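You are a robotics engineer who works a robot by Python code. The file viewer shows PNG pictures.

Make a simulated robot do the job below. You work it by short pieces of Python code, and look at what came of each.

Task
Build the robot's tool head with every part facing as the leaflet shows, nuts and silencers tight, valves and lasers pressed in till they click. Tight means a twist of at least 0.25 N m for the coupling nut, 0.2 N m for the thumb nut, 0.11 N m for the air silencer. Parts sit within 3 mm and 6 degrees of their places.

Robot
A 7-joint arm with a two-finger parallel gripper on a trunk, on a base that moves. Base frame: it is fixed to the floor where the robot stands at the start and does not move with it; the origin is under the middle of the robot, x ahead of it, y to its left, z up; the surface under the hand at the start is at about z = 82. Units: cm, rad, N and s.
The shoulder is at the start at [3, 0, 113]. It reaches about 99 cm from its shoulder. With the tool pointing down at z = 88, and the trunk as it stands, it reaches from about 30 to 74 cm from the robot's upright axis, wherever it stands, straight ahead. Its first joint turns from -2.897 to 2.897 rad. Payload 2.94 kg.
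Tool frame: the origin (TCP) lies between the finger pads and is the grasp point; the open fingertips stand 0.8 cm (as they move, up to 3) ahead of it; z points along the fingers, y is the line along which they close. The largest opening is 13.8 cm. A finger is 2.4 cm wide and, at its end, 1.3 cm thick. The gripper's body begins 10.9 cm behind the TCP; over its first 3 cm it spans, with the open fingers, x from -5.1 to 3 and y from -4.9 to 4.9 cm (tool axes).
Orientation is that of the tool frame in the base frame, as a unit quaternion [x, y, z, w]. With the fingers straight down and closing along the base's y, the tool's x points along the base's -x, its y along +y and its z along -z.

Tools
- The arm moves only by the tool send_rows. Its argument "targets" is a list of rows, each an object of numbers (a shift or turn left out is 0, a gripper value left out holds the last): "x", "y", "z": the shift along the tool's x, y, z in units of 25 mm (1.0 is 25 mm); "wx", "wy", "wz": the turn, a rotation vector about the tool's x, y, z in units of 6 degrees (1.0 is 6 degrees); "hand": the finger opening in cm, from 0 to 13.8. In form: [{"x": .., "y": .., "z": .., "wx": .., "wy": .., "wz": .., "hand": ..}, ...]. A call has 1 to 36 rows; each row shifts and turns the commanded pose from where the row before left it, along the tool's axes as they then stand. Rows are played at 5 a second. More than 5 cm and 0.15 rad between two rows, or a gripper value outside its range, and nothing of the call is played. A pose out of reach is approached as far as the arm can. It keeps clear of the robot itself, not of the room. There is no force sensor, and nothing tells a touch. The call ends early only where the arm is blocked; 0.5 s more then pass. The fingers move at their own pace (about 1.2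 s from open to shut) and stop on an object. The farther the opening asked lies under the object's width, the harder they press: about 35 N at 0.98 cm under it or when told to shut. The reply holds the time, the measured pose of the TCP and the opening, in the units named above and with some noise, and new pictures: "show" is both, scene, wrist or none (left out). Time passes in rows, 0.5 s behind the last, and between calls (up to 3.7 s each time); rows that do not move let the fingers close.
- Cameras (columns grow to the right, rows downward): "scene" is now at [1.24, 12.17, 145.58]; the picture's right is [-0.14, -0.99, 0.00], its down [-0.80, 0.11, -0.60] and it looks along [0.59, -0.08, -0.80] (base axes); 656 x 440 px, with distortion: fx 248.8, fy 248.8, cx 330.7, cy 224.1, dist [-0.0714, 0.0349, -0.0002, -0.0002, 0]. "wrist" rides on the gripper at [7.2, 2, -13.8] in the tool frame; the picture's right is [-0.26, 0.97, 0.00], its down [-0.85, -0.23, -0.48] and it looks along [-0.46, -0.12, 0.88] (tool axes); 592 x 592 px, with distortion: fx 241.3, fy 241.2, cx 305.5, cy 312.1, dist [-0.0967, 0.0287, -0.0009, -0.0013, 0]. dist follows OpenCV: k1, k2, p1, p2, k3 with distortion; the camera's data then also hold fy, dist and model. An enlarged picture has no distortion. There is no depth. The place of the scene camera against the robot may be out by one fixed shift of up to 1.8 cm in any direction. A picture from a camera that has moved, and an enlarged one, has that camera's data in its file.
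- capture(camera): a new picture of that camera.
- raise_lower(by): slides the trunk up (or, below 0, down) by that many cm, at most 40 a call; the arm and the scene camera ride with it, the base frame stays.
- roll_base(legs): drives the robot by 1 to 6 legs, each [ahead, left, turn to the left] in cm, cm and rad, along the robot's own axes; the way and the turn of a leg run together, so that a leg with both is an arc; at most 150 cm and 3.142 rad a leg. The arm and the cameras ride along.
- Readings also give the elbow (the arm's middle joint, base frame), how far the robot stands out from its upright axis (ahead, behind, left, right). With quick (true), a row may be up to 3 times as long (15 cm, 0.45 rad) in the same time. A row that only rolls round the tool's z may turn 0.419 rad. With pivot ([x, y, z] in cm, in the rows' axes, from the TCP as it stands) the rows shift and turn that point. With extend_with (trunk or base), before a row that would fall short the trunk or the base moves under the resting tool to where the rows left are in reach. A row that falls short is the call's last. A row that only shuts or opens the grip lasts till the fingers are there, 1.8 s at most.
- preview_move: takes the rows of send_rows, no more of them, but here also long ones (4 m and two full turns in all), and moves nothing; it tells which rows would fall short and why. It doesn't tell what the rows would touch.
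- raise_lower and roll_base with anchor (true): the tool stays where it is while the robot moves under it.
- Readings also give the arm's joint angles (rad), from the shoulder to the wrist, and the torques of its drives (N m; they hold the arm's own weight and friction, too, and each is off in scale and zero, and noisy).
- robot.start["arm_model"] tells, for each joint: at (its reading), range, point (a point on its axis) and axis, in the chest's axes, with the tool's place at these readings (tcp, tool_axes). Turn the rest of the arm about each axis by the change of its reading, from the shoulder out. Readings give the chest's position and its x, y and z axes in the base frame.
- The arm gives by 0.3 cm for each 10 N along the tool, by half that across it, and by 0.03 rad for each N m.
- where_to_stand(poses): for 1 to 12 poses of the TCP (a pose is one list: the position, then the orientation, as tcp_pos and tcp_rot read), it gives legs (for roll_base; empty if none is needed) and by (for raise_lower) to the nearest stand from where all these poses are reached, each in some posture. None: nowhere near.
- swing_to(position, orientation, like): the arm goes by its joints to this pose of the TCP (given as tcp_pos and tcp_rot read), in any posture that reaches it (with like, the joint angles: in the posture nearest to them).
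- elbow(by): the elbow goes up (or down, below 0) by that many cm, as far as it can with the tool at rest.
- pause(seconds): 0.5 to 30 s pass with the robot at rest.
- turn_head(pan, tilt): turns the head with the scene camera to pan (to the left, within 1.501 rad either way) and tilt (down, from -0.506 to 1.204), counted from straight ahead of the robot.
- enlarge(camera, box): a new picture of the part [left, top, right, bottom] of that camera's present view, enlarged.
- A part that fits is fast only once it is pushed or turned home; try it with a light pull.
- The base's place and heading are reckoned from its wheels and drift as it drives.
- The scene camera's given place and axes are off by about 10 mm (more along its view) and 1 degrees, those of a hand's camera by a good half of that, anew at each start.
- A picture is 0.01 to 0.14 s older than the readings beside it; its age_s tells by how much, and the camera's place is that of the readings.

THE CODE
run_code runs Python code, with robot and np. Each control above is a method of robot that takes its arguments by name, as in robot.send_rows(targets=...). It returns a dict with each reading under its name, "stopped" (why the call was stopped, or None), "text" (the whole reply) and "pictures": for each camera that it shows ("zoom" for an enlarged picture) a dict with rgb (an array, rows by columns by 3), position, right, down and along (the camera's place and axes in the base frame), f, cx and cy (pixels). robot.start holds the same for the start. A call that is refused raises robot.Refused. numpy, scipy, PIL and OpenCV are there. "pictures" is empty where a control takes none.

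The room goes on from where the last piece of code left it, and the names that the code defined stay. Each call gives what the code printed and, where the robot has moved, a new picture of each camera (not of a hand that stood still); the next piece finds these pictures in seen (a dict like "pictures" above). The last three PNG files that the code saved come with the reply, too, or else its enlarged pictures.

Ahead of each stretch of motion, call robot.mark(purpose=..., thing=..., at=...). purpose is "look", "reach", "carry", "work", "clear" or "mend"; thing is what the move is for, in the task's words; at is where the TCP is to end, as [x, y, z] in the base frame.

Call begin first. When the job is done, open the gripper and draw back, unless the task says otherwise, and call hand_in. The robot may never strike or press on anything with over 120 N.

Request:
begin()

```text
The code runs in /workdir/runs/start0.
time_s: 0.0
tcp_pos: [45.17, 5.96, 117.54]
tcp_rot: [0.0, 1.0, 0.0, 0.001]
width: 13.82
joint angles: [-0.367, 0.12, -0.248, 1.656, 0.03, 1.368, 0.113]
joint torques: [0.06, -10.5, 0.33, -7.43, 0.05, 0.12, 0.05]
elbow: [10.57, 1.9, 148.26]
trunk travel left (down, up): [-35.0, 10.4]
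robot x, y, heading: [-0.02, 0.23, -0.0]
stands out: [50.3, 28.3, 28.3, 28.3]
chest position: [0.1, 0.01, 112.89]
chest axes: [[1.0, 0.0, 0.0], [0.0, 1.0, 0.0], [0.0, 0.0, 1.0]]
head pan, tilt: [-0.141, 0.934]
at 0 s; pictures: scene, wrist
```

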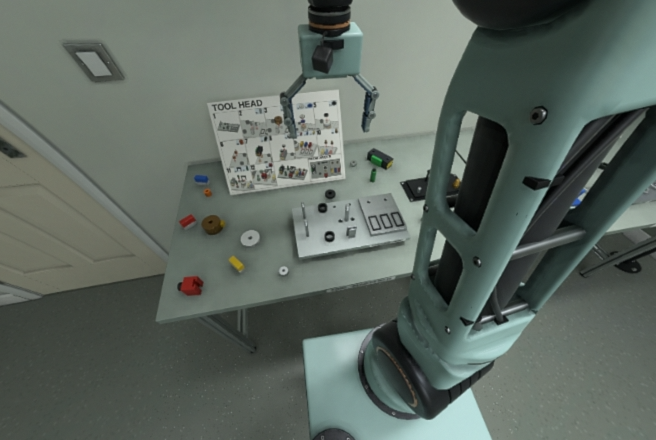

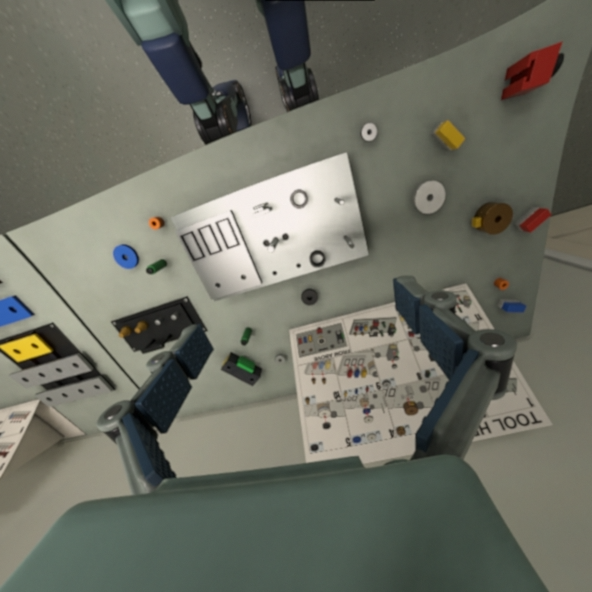

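```python
import cv2, json
from PIL import Image
print(robot.start.keys())
print(robot.start['text'])
print(robot.start['arm_model'])
r=robot.enlarge(camera='scene',box=[200,80,352,200])
z=r['pictures']['zoom']
print({k:(v if k!='rgb' else v.shape) for k,v in z.items()})
Image.fromarray(z['rgb']).save('leaf.png')
r=robot.enlarge(camera='wrist',box=[280,280,560,480])
z=r['pictures']['zoom']
print({k:(v if k!='rgb' else v.shape) for k,v in z.items()})
Image.fromarray(z['rgb'][::-1,::-1]).save('leaf2.png')
```

```text
dict_keys(['stopped', 'text', 'time_s', 'tcp_pos', 'tcp_rot', 'width', 'joint angles', 'joint torques', 'elbow', 'trunk travel left (down, up)', 'robot x, y, heading', 'stands out', 'chest position', 'chest axes', 'head pan, tilt', 'pictures', 'arm_model'])
time_s: 0.0
tcp_pos: [45.17, 5.96, 117.54]
tcp_rot: [0.0, 1.0, 0.0, 0.001]
width: 13.82
joint angles: [-0.367, 0.12, -0.248, 1.656, 0.03, 1.368, 0.113]
joint torques: [0.06, -10.5, 0.33, -7.43, 0.05, 0.12, 0.05]
elbow: [10.57, 1.9, 148.26]
trunk travel left (down, up): [-35.0, 10.4]
robot x, y, heading: [-0.02, 0.23, -0.0]
stands out: [50.3, 28.3, 28.3, 28.3]
chest position: [0.1, 0.01, 112.89]
chest axes: [[1.0, 0.0, 0.0], [0.0, 1.0, 0.0], [0.0, 0.0, 1.0]]
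head pan, tilt: [-0.141, 0.934]
{'at': [-0.36582, 0.1206, -0.24801, 1.65649, 0.03037, 1.36816, 0.11327], 'range': [[-2.86234, 2.86234], [-1.46608, 2.05949], [-2.56563, 2.56563], [0.03491, 2.56563], [-2.86234, 2.86234], [-2.00713, 2.00713], [-3.00197, 3.00197]], 'point': [[3.0, 0.0, -14.0], [3.0, 0.0, 0.0], [4.22, 0.47, 10.72], [10.42, 1.94, 35.34], [21.99, 3.37, 36.43], [45.16, 6.01, 31.65], [45.16, 6.01, 24.65]], 'axis': [[0.0, 0.0, -1.0], [-0.3576, 0.9339, 0.0], [0.1124, 0.0431, 0.9927], [-0.1192, 0.9924, -0.0295], [0.9733, 0.1109, -0.2012], [-0.1132, 0.9936, 0.0001], [0.0, 0.0001, -1.0]], 'slides': [False, False, False, False, False, False, False], 'tcp': [45.16, 6.01, 4.45], 'tool_axes': [[-1.0, -0.0001, 0.0], [-0.0001, 1.0, 0.0001], [0.0, 0.0001, -1.0]]}
{'position': array([  1.24,  12.17, 145.58]), 'right': array([-0.1417, -0.9899,  0.    ]), 'down': array([-0.7955,  0.1139, -0.5952]), 'along': array([ 0.5892, -0.0844, -0.8036]), 'f': 886.5, 'cx': 529.4, 'cy': 529.6, 'age_s': 0.037, 'rgb': (444, 656, 3)}
{'position': array([ 37.96,   7.88, 131.22]), 'right': array([2.614e-01, 9.652e-01, 8.000e-04]), 'down': array([ 0.8489, -0.2303,  0.4758]), 'along': array([ 0.4594, -0.1237, -0.8795]), 'f': 468.2, 'cx': 51.3, 'cy': 151.1, 'age_s': 0.038, 'rgb': (592, 592, 3)}
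at 0 s; pictures: leaf.png, leaf2.png
```

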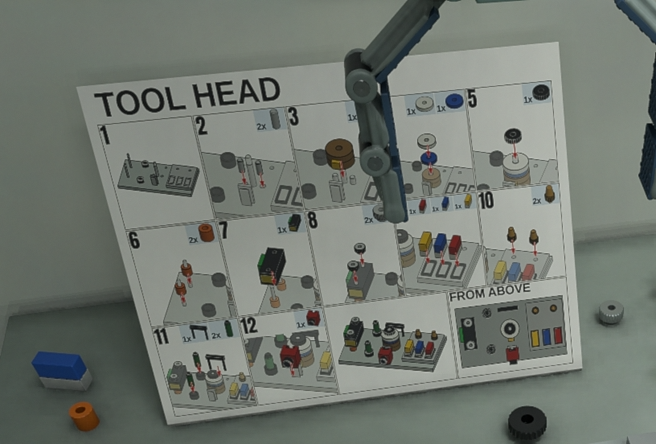

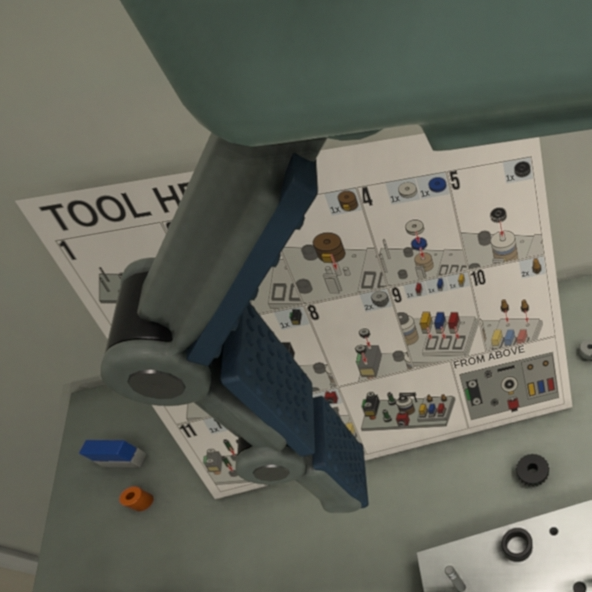

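```python
def zoom(cam,box,name=None,flip=False,scale=1.0):
    r=robot.enlarge(camera=cam,box=[int(b) for b in box])
    z=r['pictures']['zoom']
    if name:
        im=z['rgb']
        if flip: im=im[::-1,::-1]
        if scale!=1: im=cv2.resize(im,None,fx=scale,fy=scale,interpolation=cv2.INTER_CUBIC)
        Image.fromarray(np.ascontiguousarray(im)).save(name)
    return z
zoom('scene',[208,104,282,152],'a.png',scale=2)
zoom('scene',[270,96,344,146],'b.png',scale=2)
zoom('scene',[216,132,290,182],'c.png',scale=2)
```

```text
at 0 s; pictures: a.png, b.png, c.png
```

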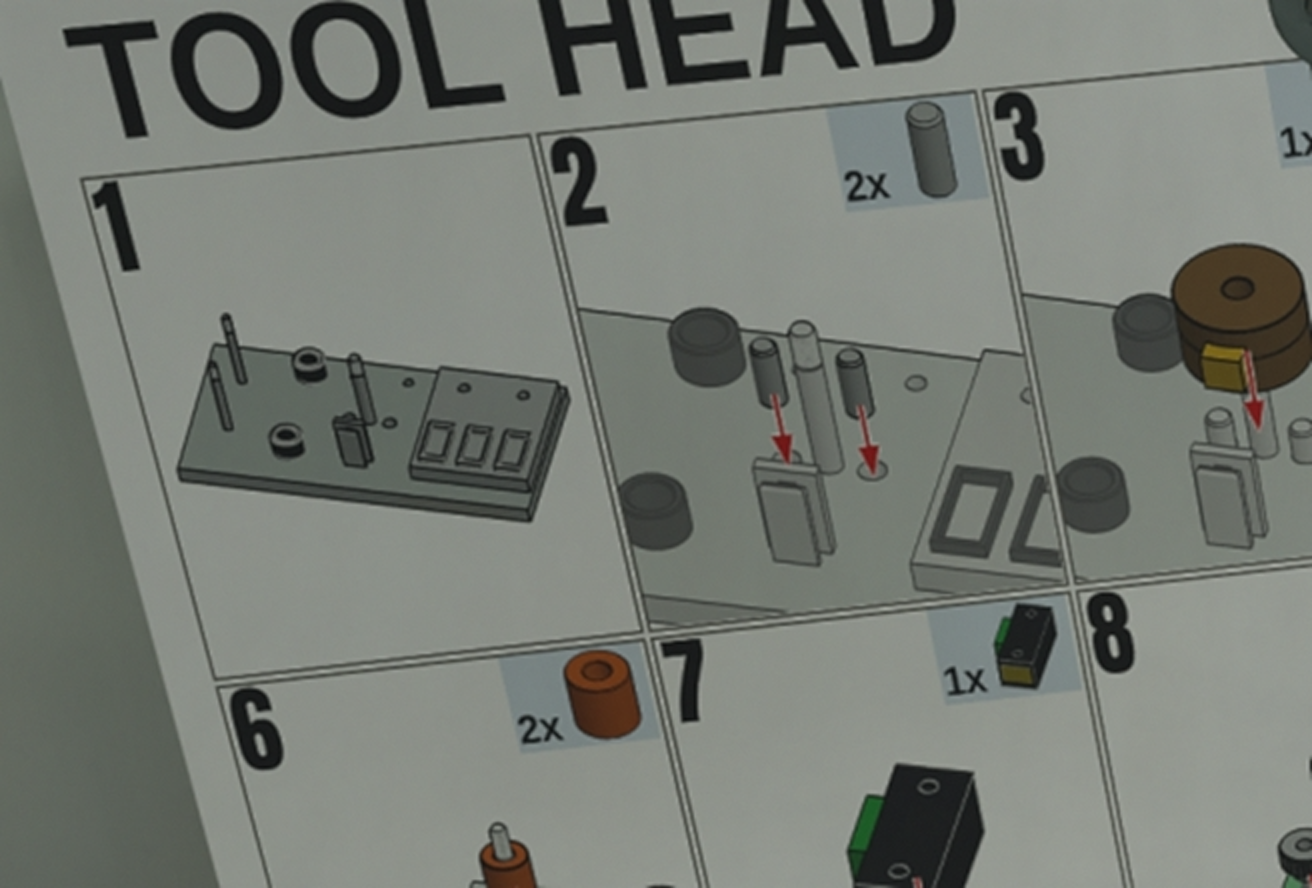

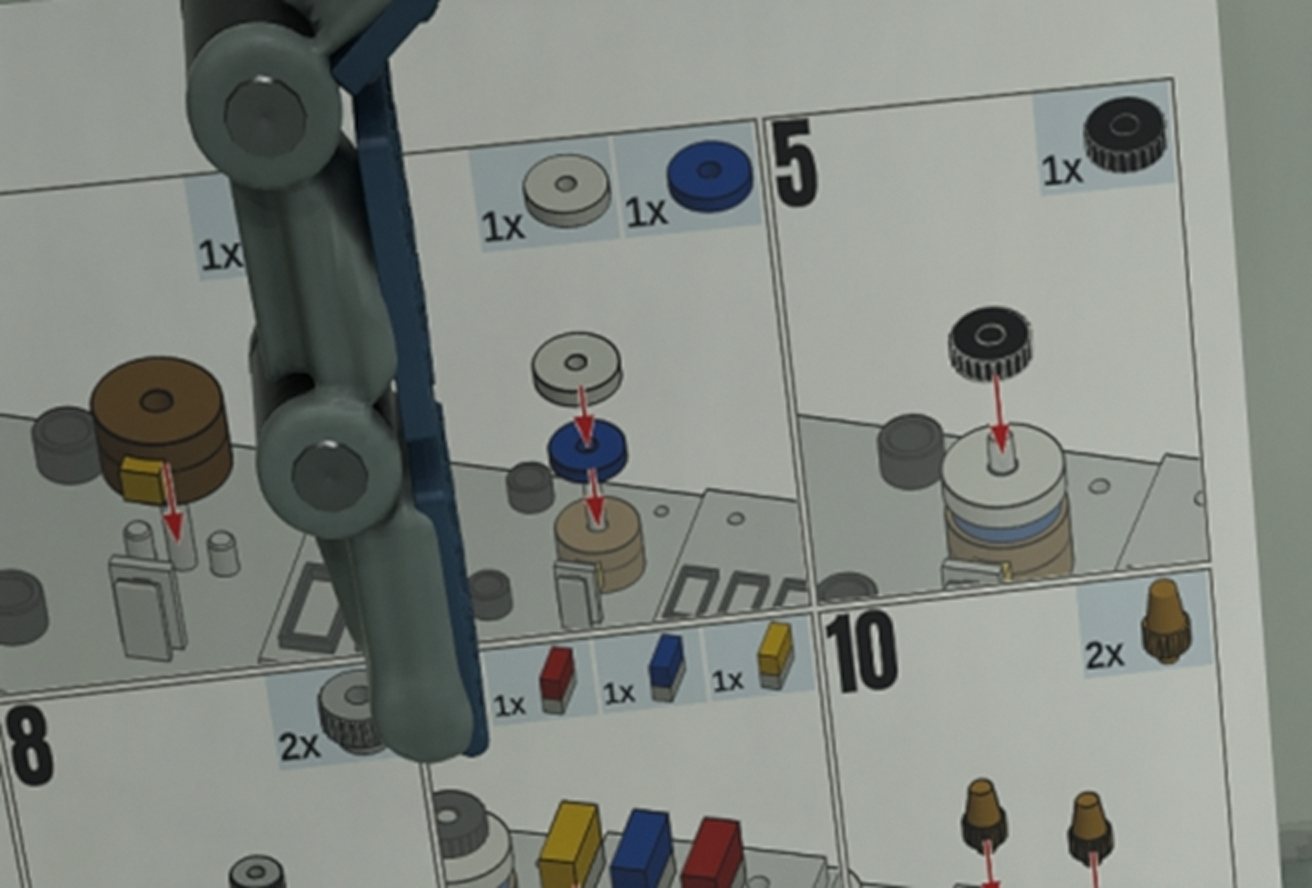

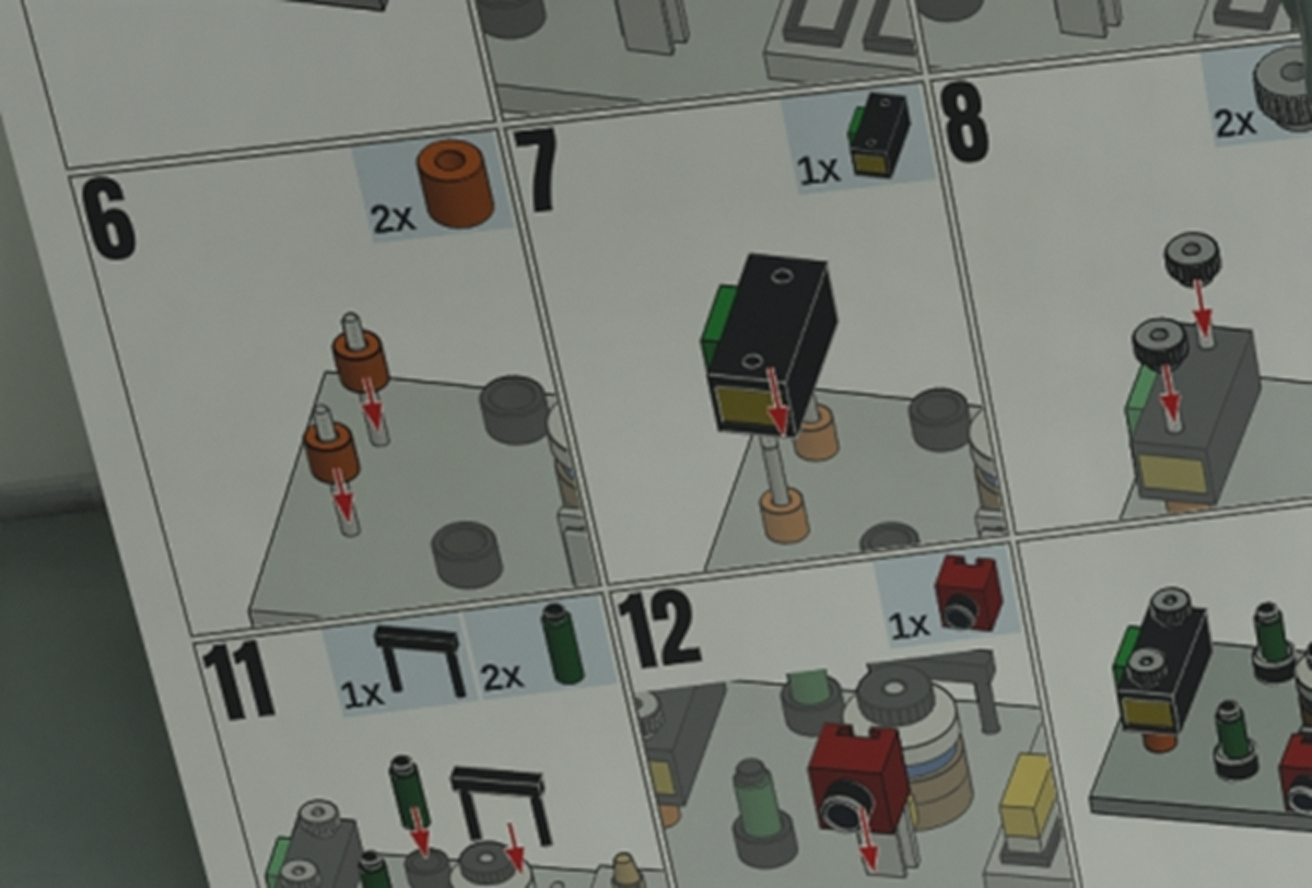

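```python
zoom('scene',[280,126,348,172],'a.png',scale=2)
zoom('scene',[220,155,290,200],'b.png',scale=2)
zoom('scene',[275,150,350,195],'c.png',scale=2)
```

```text
at 0 s; pictures: a.png, b.png, c.png
```

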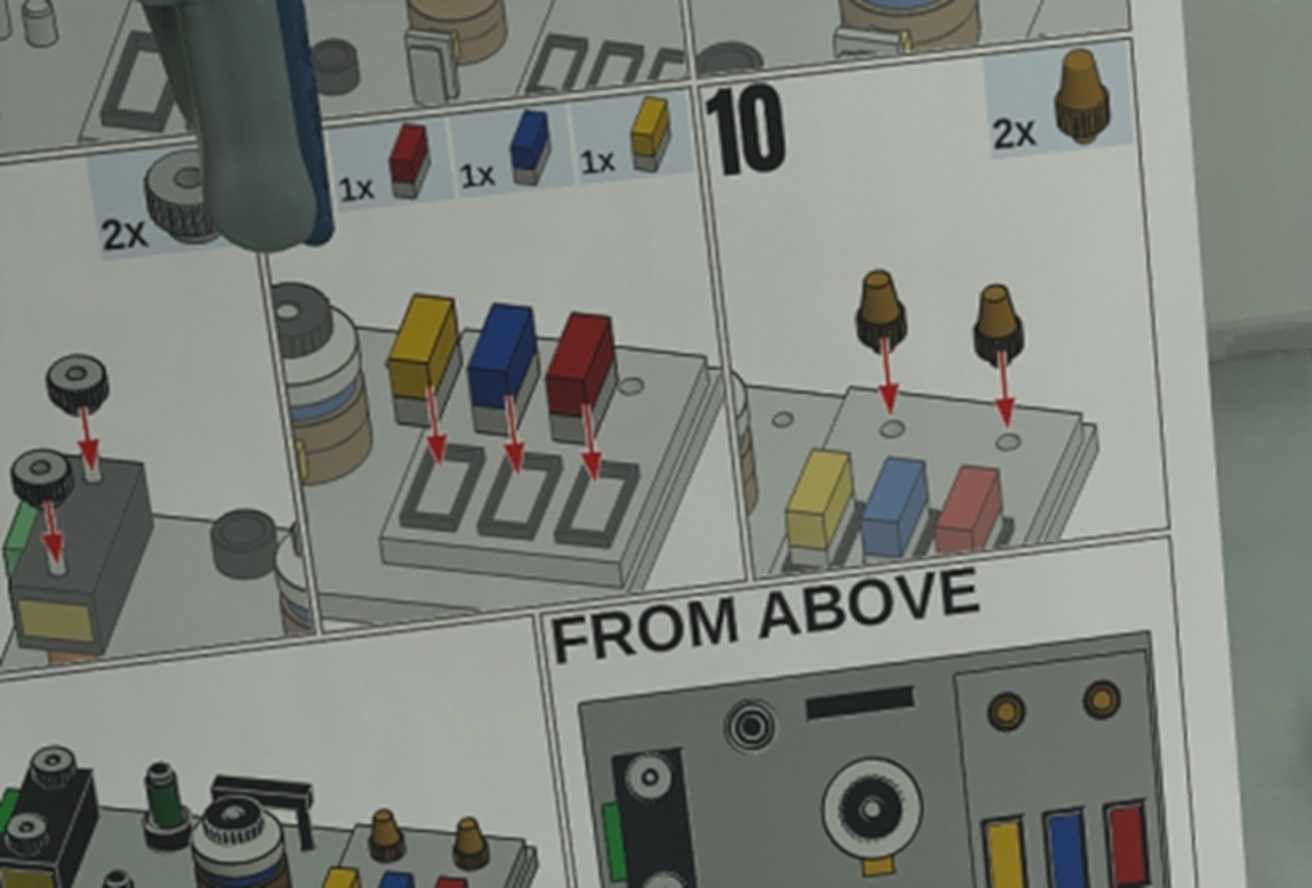

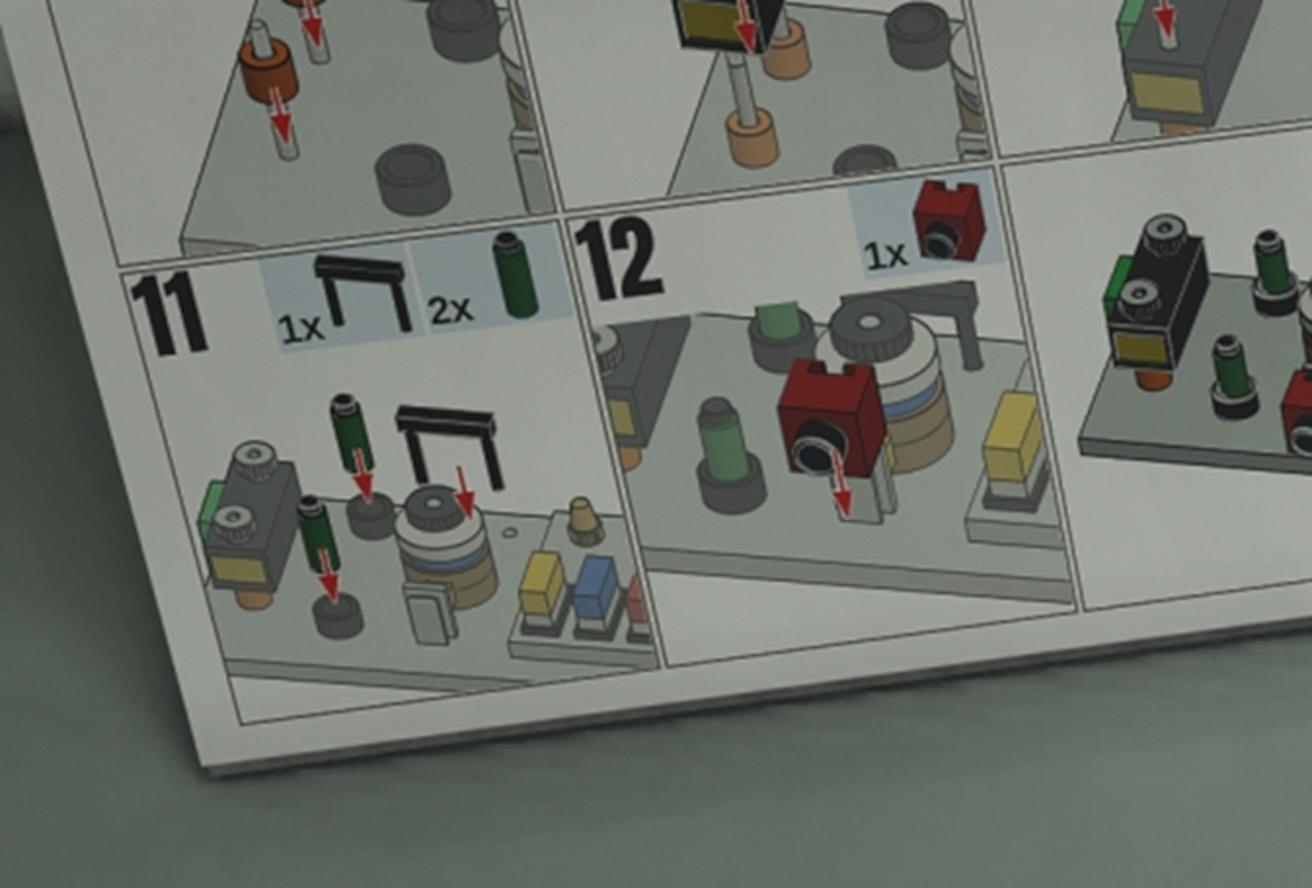

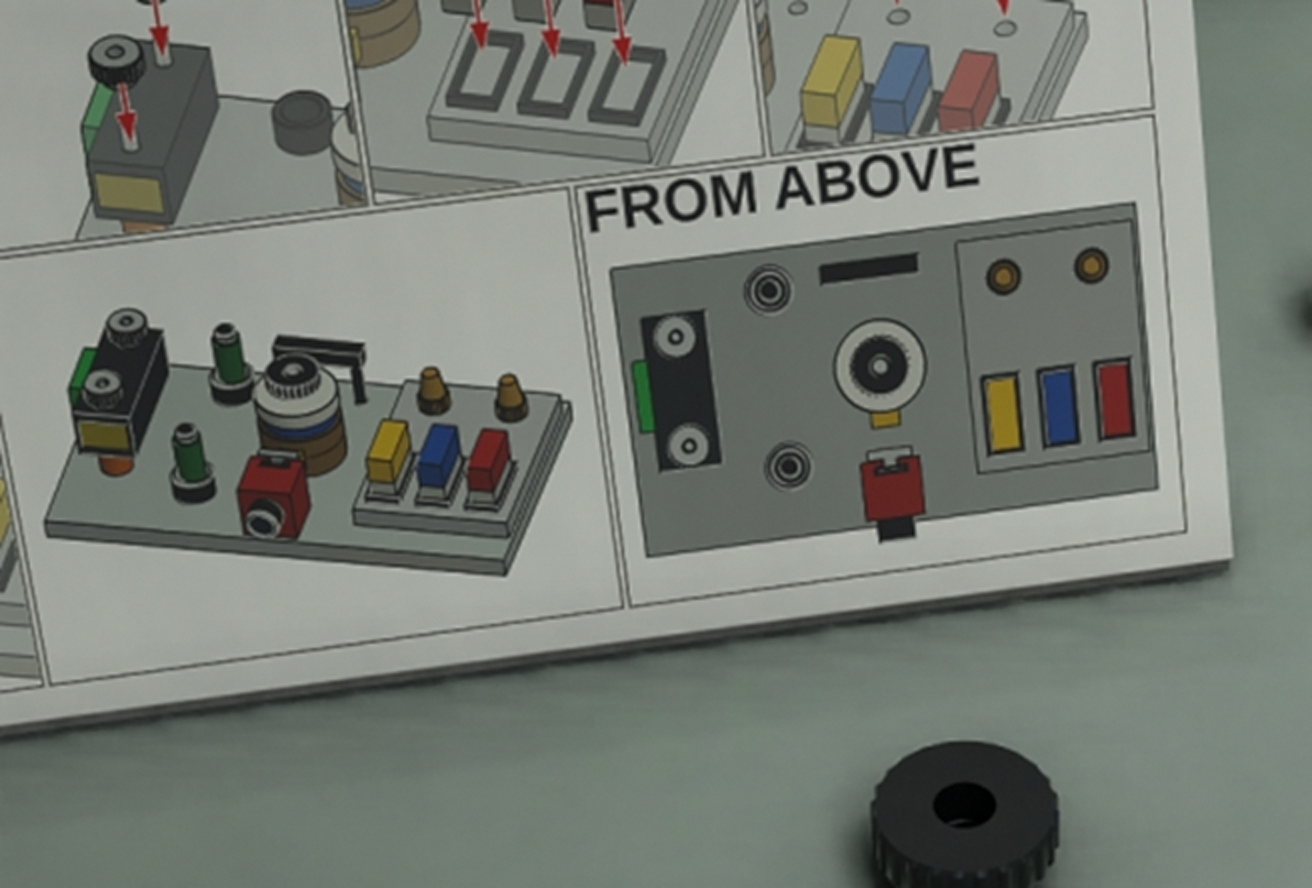

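```python
zoom('scene',[165,160,295,310],'a.png',scale=2)
zoom('scene',[280,180,420,270],'b.png',scale=2)
zoom('scene',[340,135,470,215],'c.png',scale=2)
```

```text
at 0 s; pictures: a.png, b.png, c.png
```

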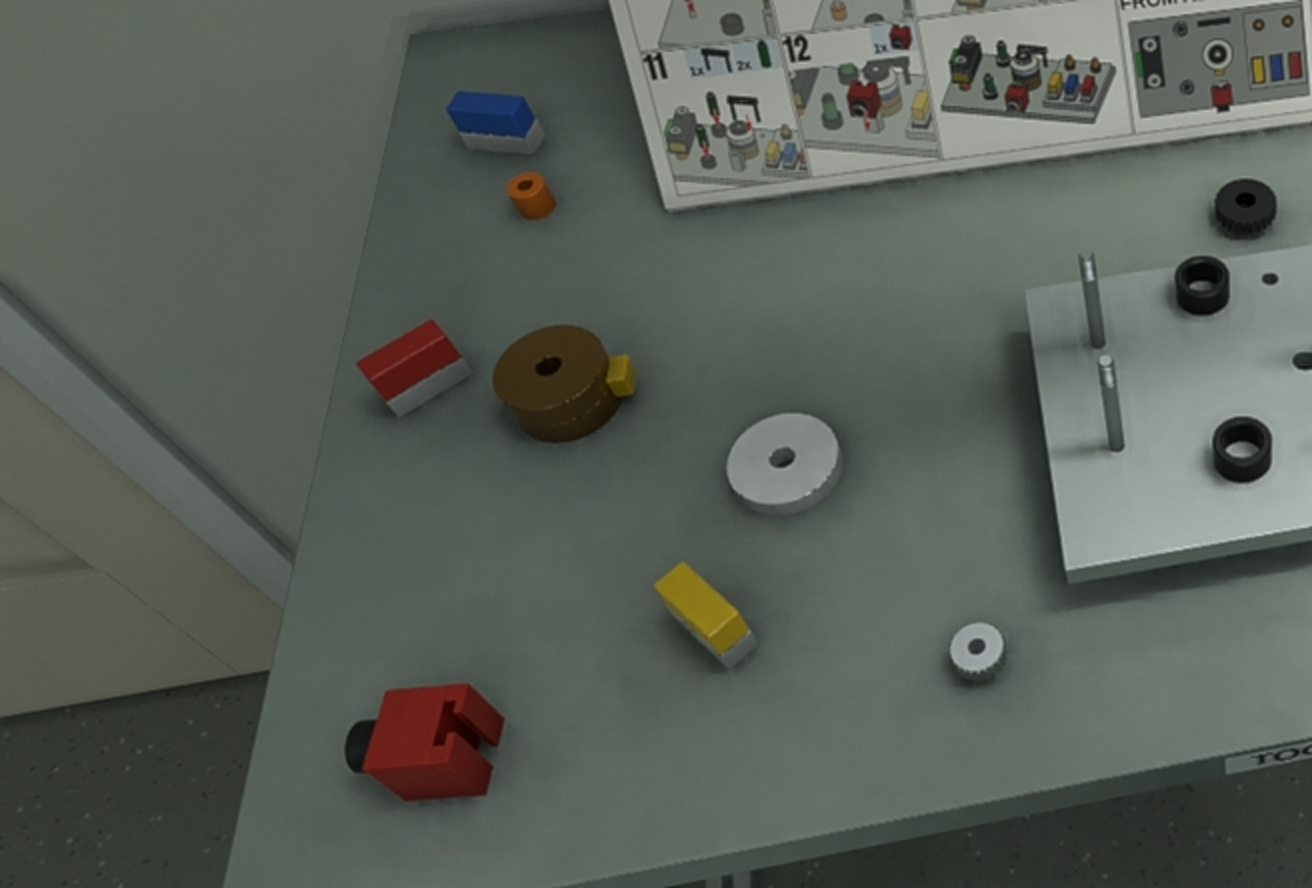

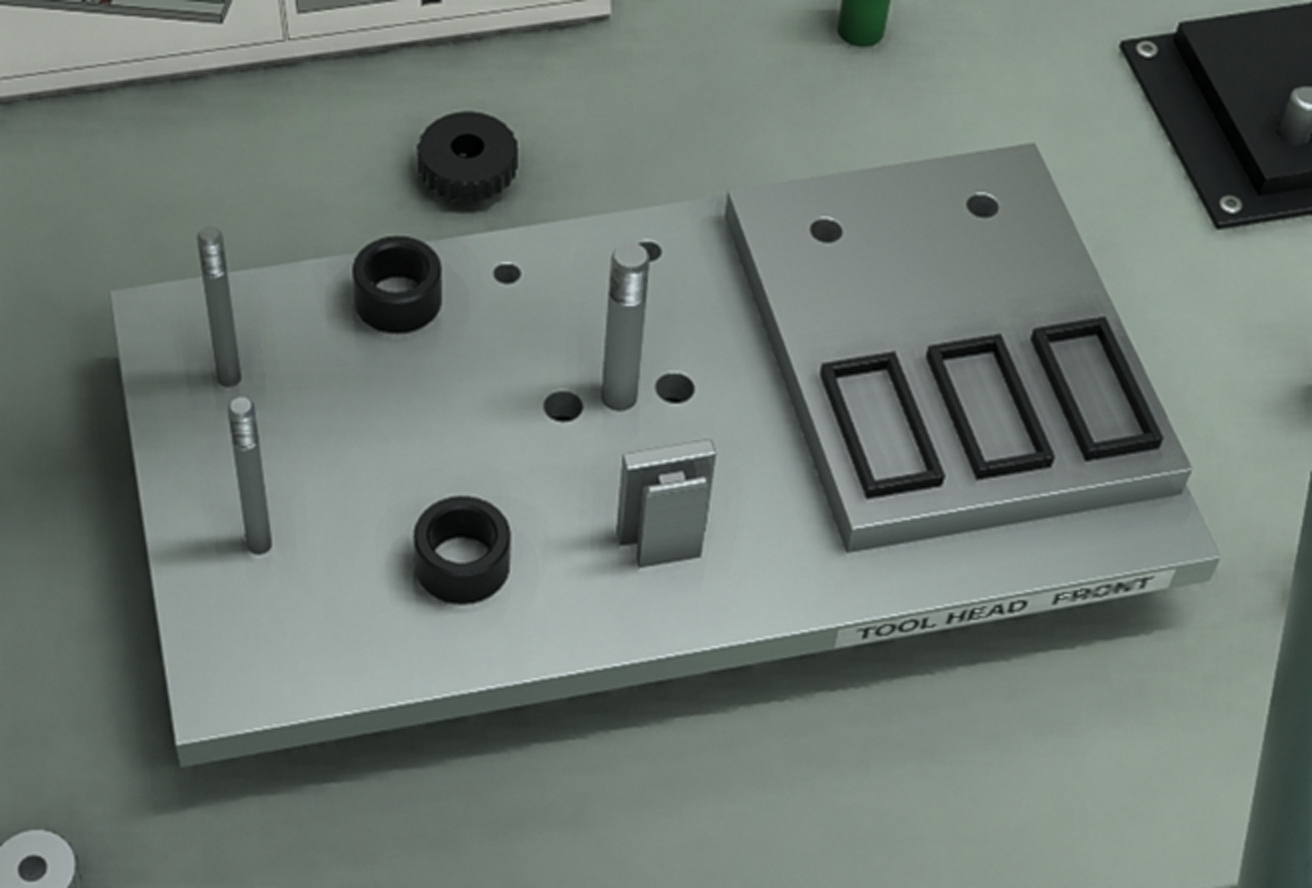

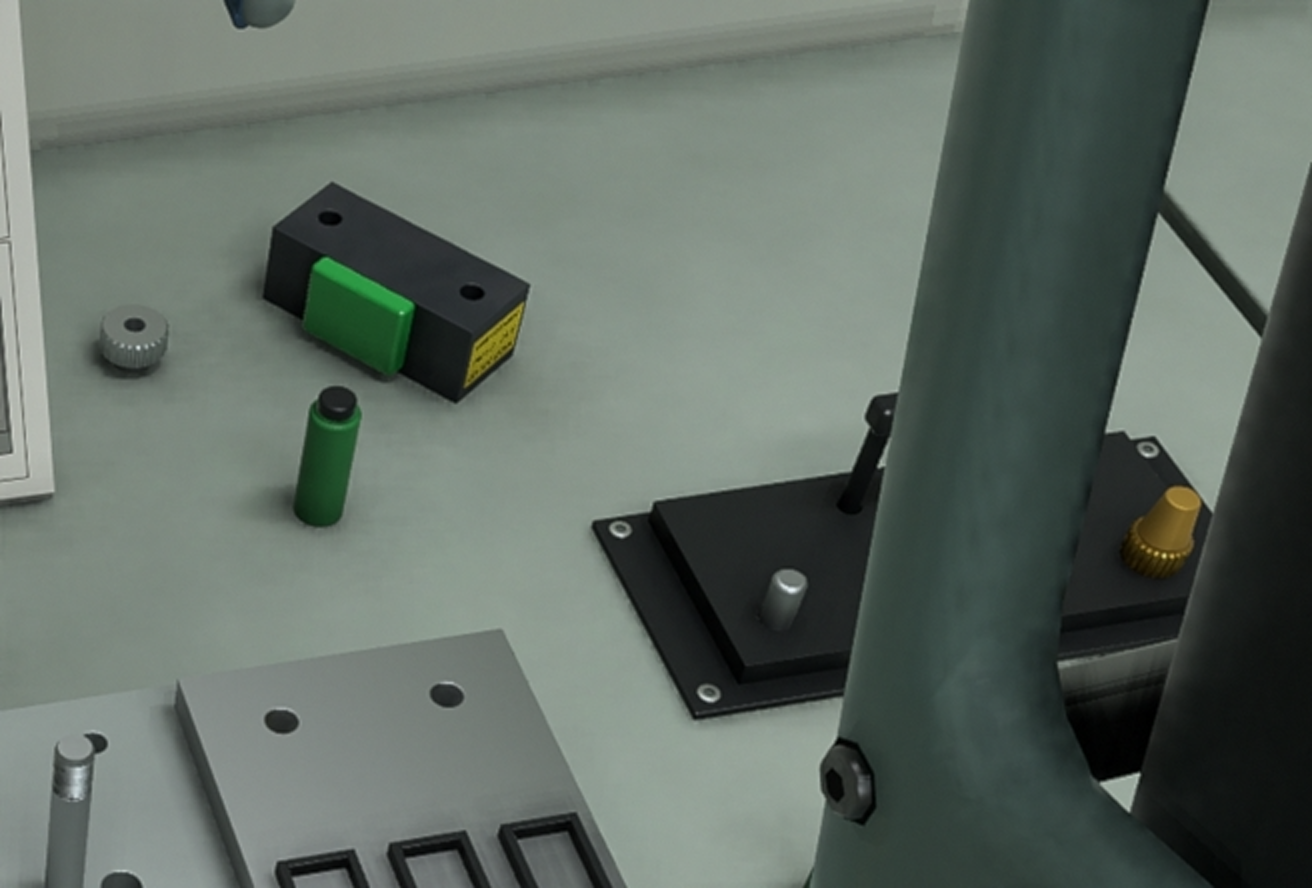

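```python
zoom('wrist',[100,200,300,400],'a.png',scale=2,flip=True)
zoom('wrist',[160,130,380,320],'b.png',scale=2,flip=True)
zoom('wrist',[350,30,590,330],'c.png',scale=2,flip=True)
```

```text
at 0 s; pictures: a.png, b.png, c.png
```

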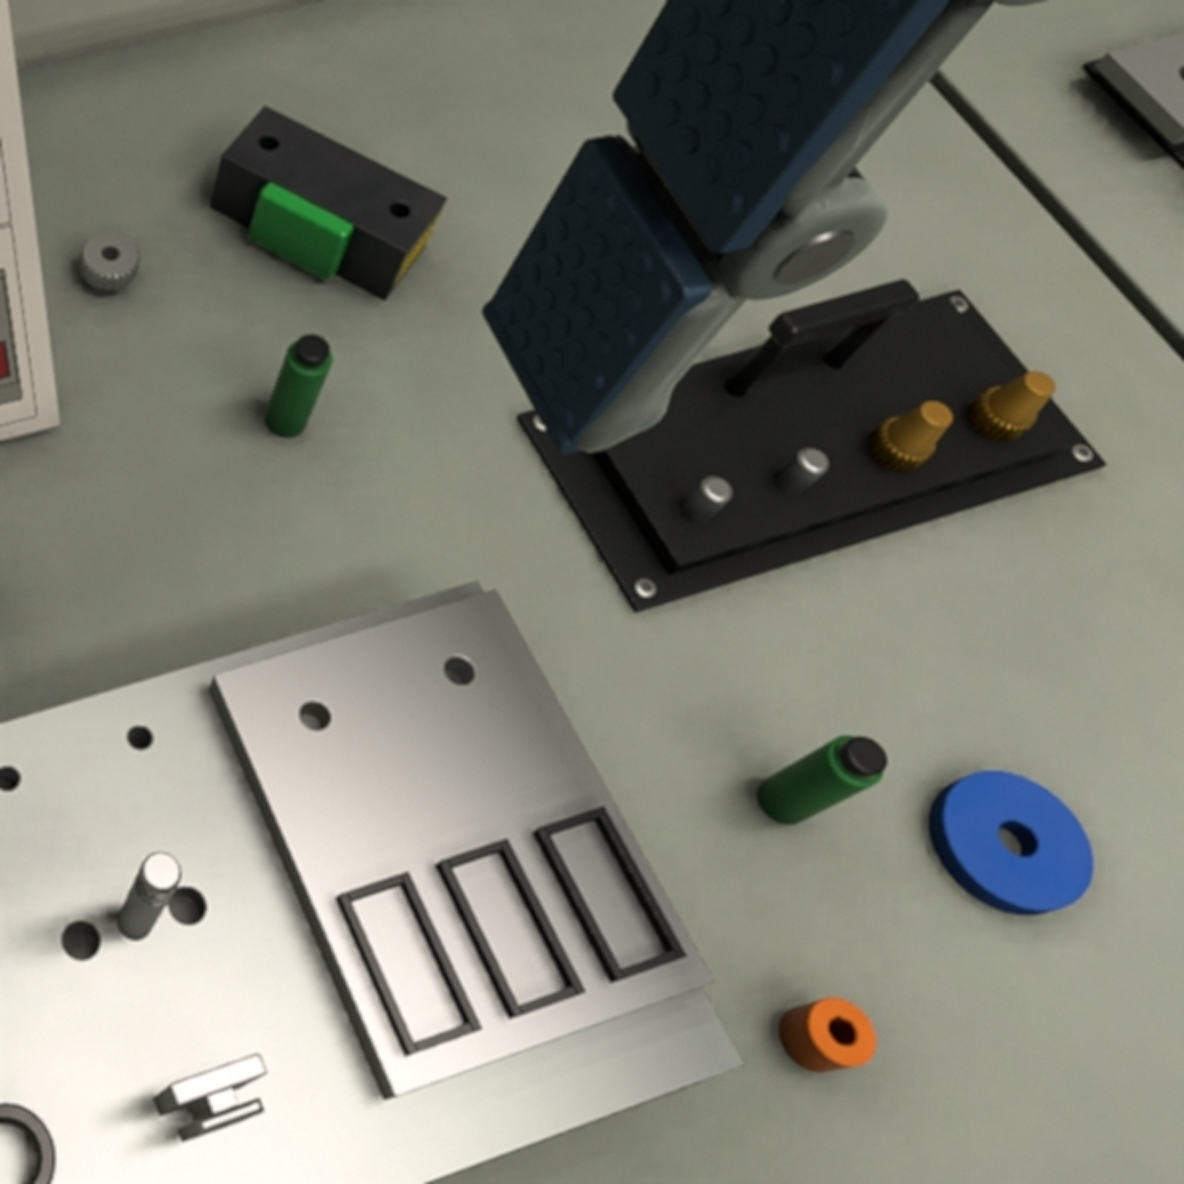

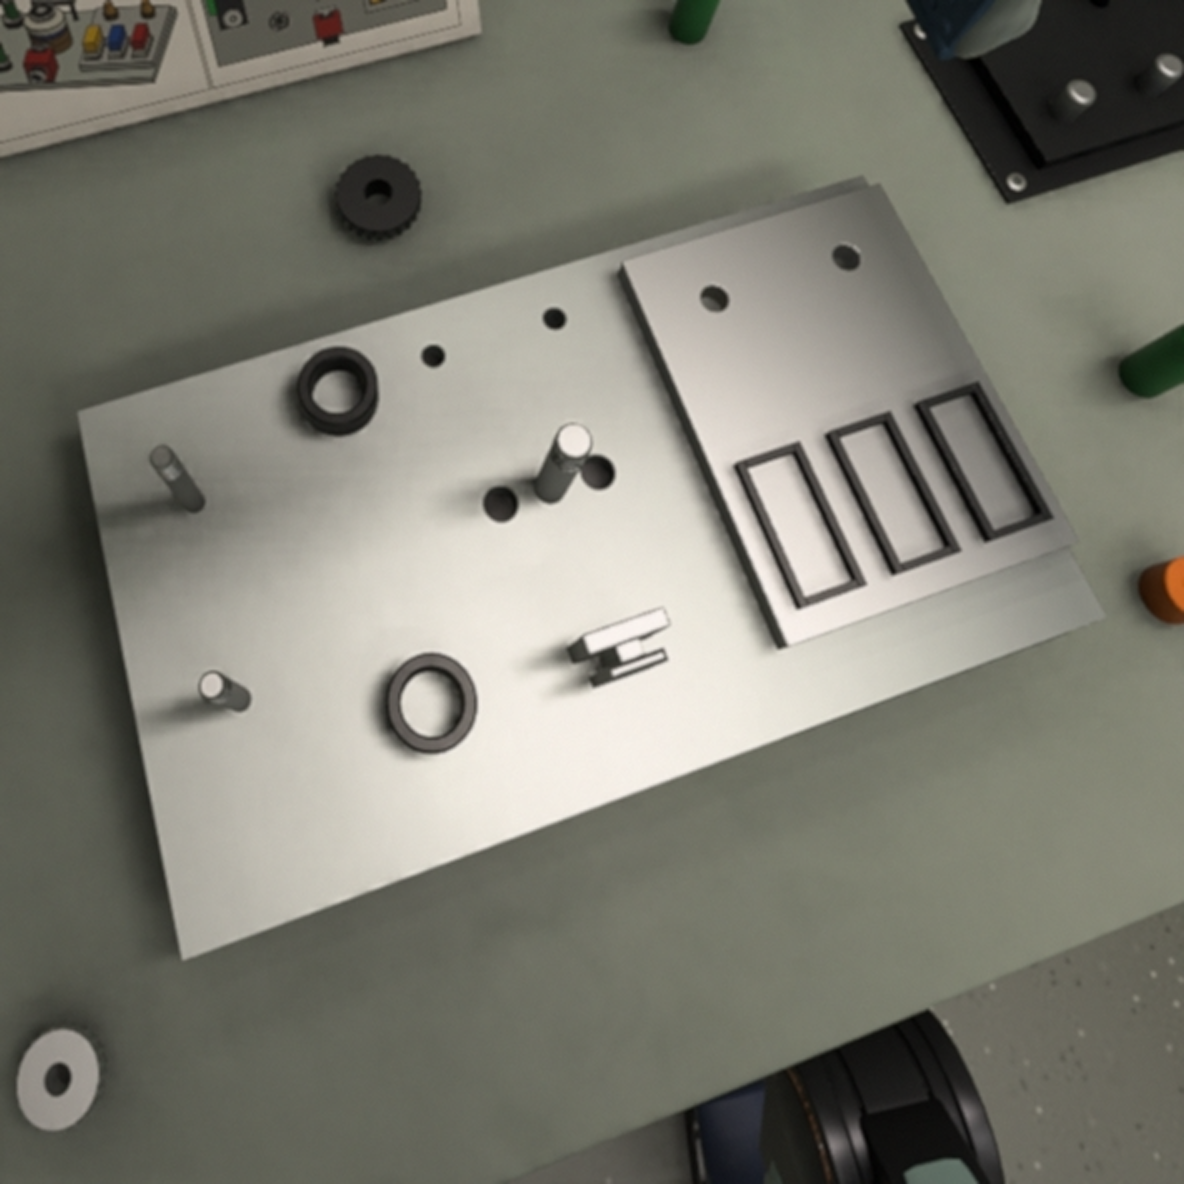

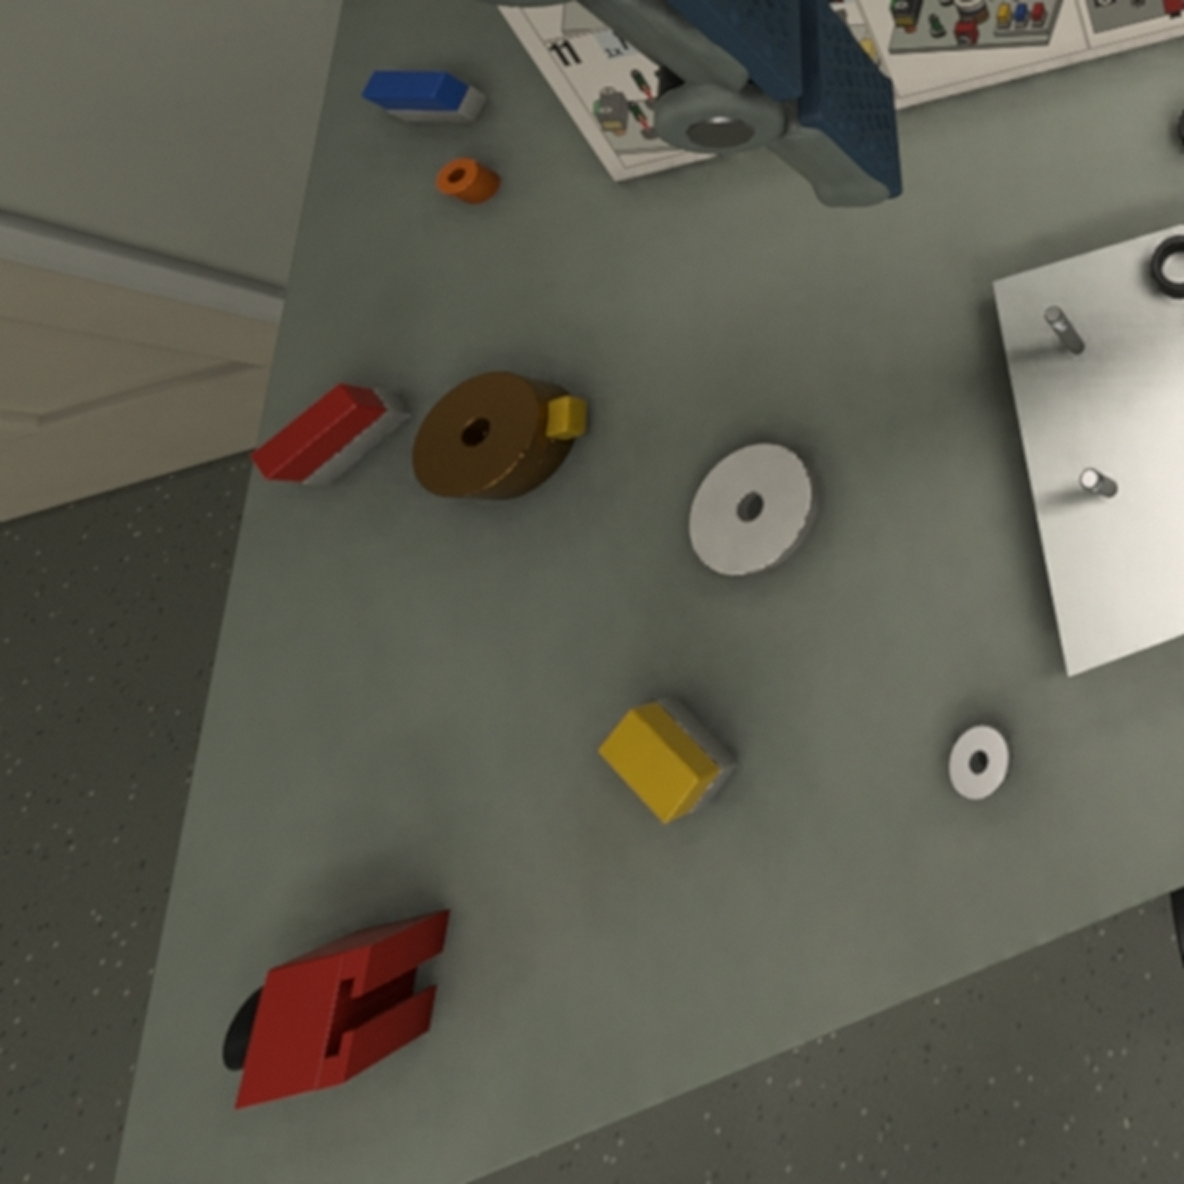

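```python
import time
for i in range(4):
    t=time.time()
    r=robot.capture(camera='wrist')
    p=r['pictures']['wrist']
    print(time.time()-t, r['text'], {k:v for k,v in p.items() if k!='rgb'})
print(r.keys())
r=robot.enlarge(camera='wrist',box=[200,200,298,298]); print(r.keys(), r['text'], {k:v for k,v in r['pictures']['zoom'].items() if k!='rgb'})
r=robot.preview_move(targets=[{'z':1}]); print(r)
import os; print(os.listdir('.'), os.getcwd())
print([a for a in dir(robot) if not a.startswith('_')])
```

```text
1.6414942741394043 taken {'position': array([ 37.96,   7.88, 131.22]), 'right': array([2.614e-01, 9.652e-01, 8.000e-04]), 'down': array([ 0.8489, -0.2303,  0.4758]), 'along': array([ 0.4594, -0.1237, -0.8795]), 'f': 241.3, 'cx': 305.5, 'cy': 312.1, 'fy': 241.2, 'dist': array([-0.0967,  0.0287, -0.0009, -0.0013,  0.    ]), 'model': 'radial', 'age_s': 0.038}
1.452976942062378 taken {'position': array([ 37.96,   7.88, 131.22]), 'right': array([2.614e-01, 9.652e-01, 8.000e-04]), 'down': array([ 0.8489, -0.2303,  0.4758]), 'along': array([ 0.4594, -0.1237, -0.8795]), 'f': 241.3, 'cx': 305.5, 'cy': 312.1, 'fy': 241.2, 'dist': array([-0.0967,  0.0287, -0.0009, -0.0013,  0.    ]), 'model': 'radial', 'age_s': 0.038}
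0.770622730255127 taken {'position': array([ 37.96,   7.88, 131.22]), 'right': array([2.614e-01, 9.652e-01, 8.000e-04]), 'down': array([ 0.8489, -0.2303,  0.4758]), 'along': array([ 0.4594, -0.1237, -0.8795]), 'f': 241.3, 'cx': 305.5, 'cy': 312.1, 'fy': 241.2, 'dist': array([-0.0967,  0.0287, -0.0009, -0.0013,  0.    ]), 'model': 'radial', 'age_s': 0.038}
0.7552976608276367 taken {'position': array([ 37.96,   7.88, 131.22]), 'right': array([2.614e-01, 9.652e-01, 8.000e-04]), 'down': array([ 0.8489, -0.2303,  0.4758]), 'along': array([ 0.4594, -0.1237, -0.8795]), 'f': 241.3, 'cx': 305.5, 'cy': 312.1, 'fy': 241.2, 'dist': array([-0.0967,  0.0287, -0.0009, -0.0013,  0.    ]), 'model': 'radial', 'age_s': 0.038}
dict_keys(['stopped', 'text', 'taken', 'pictures'])
dict_keys(['stopped', 'text', '5.81 times; it has an f, cx and cy of its own', 'pictures']) 5.81 times; it has an f, cx and cy of its own {'position': array([ 37.96,   7.88, 131.22]), 'right': array([2.614e-01, 9.652e-01, 8.000e-04]), 'down': array([ 0.8489, -0.2303,  0.4758]), 'along': array([ 0.4594, -0.1237, -0.8795]), 'f': 1401.3, 'cx': 634.8, 'cy': 673.9, 'age_s': 0.038}
{'stopped': None, 'text': 'every row is in reach', 'every row is in reach': '', 'pictures': {}}
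['leaf2.png', 'now.json', '.link', 'leaf.png', '.new', 'a.png', '.mark', 'c.png', '.shown', 'printed.txt', 'pics', 'b.png'] /workdir/runs/start0
['Refused', 'start']
at 0 s; pictures: scene, wrist, 020_zoom.png
```

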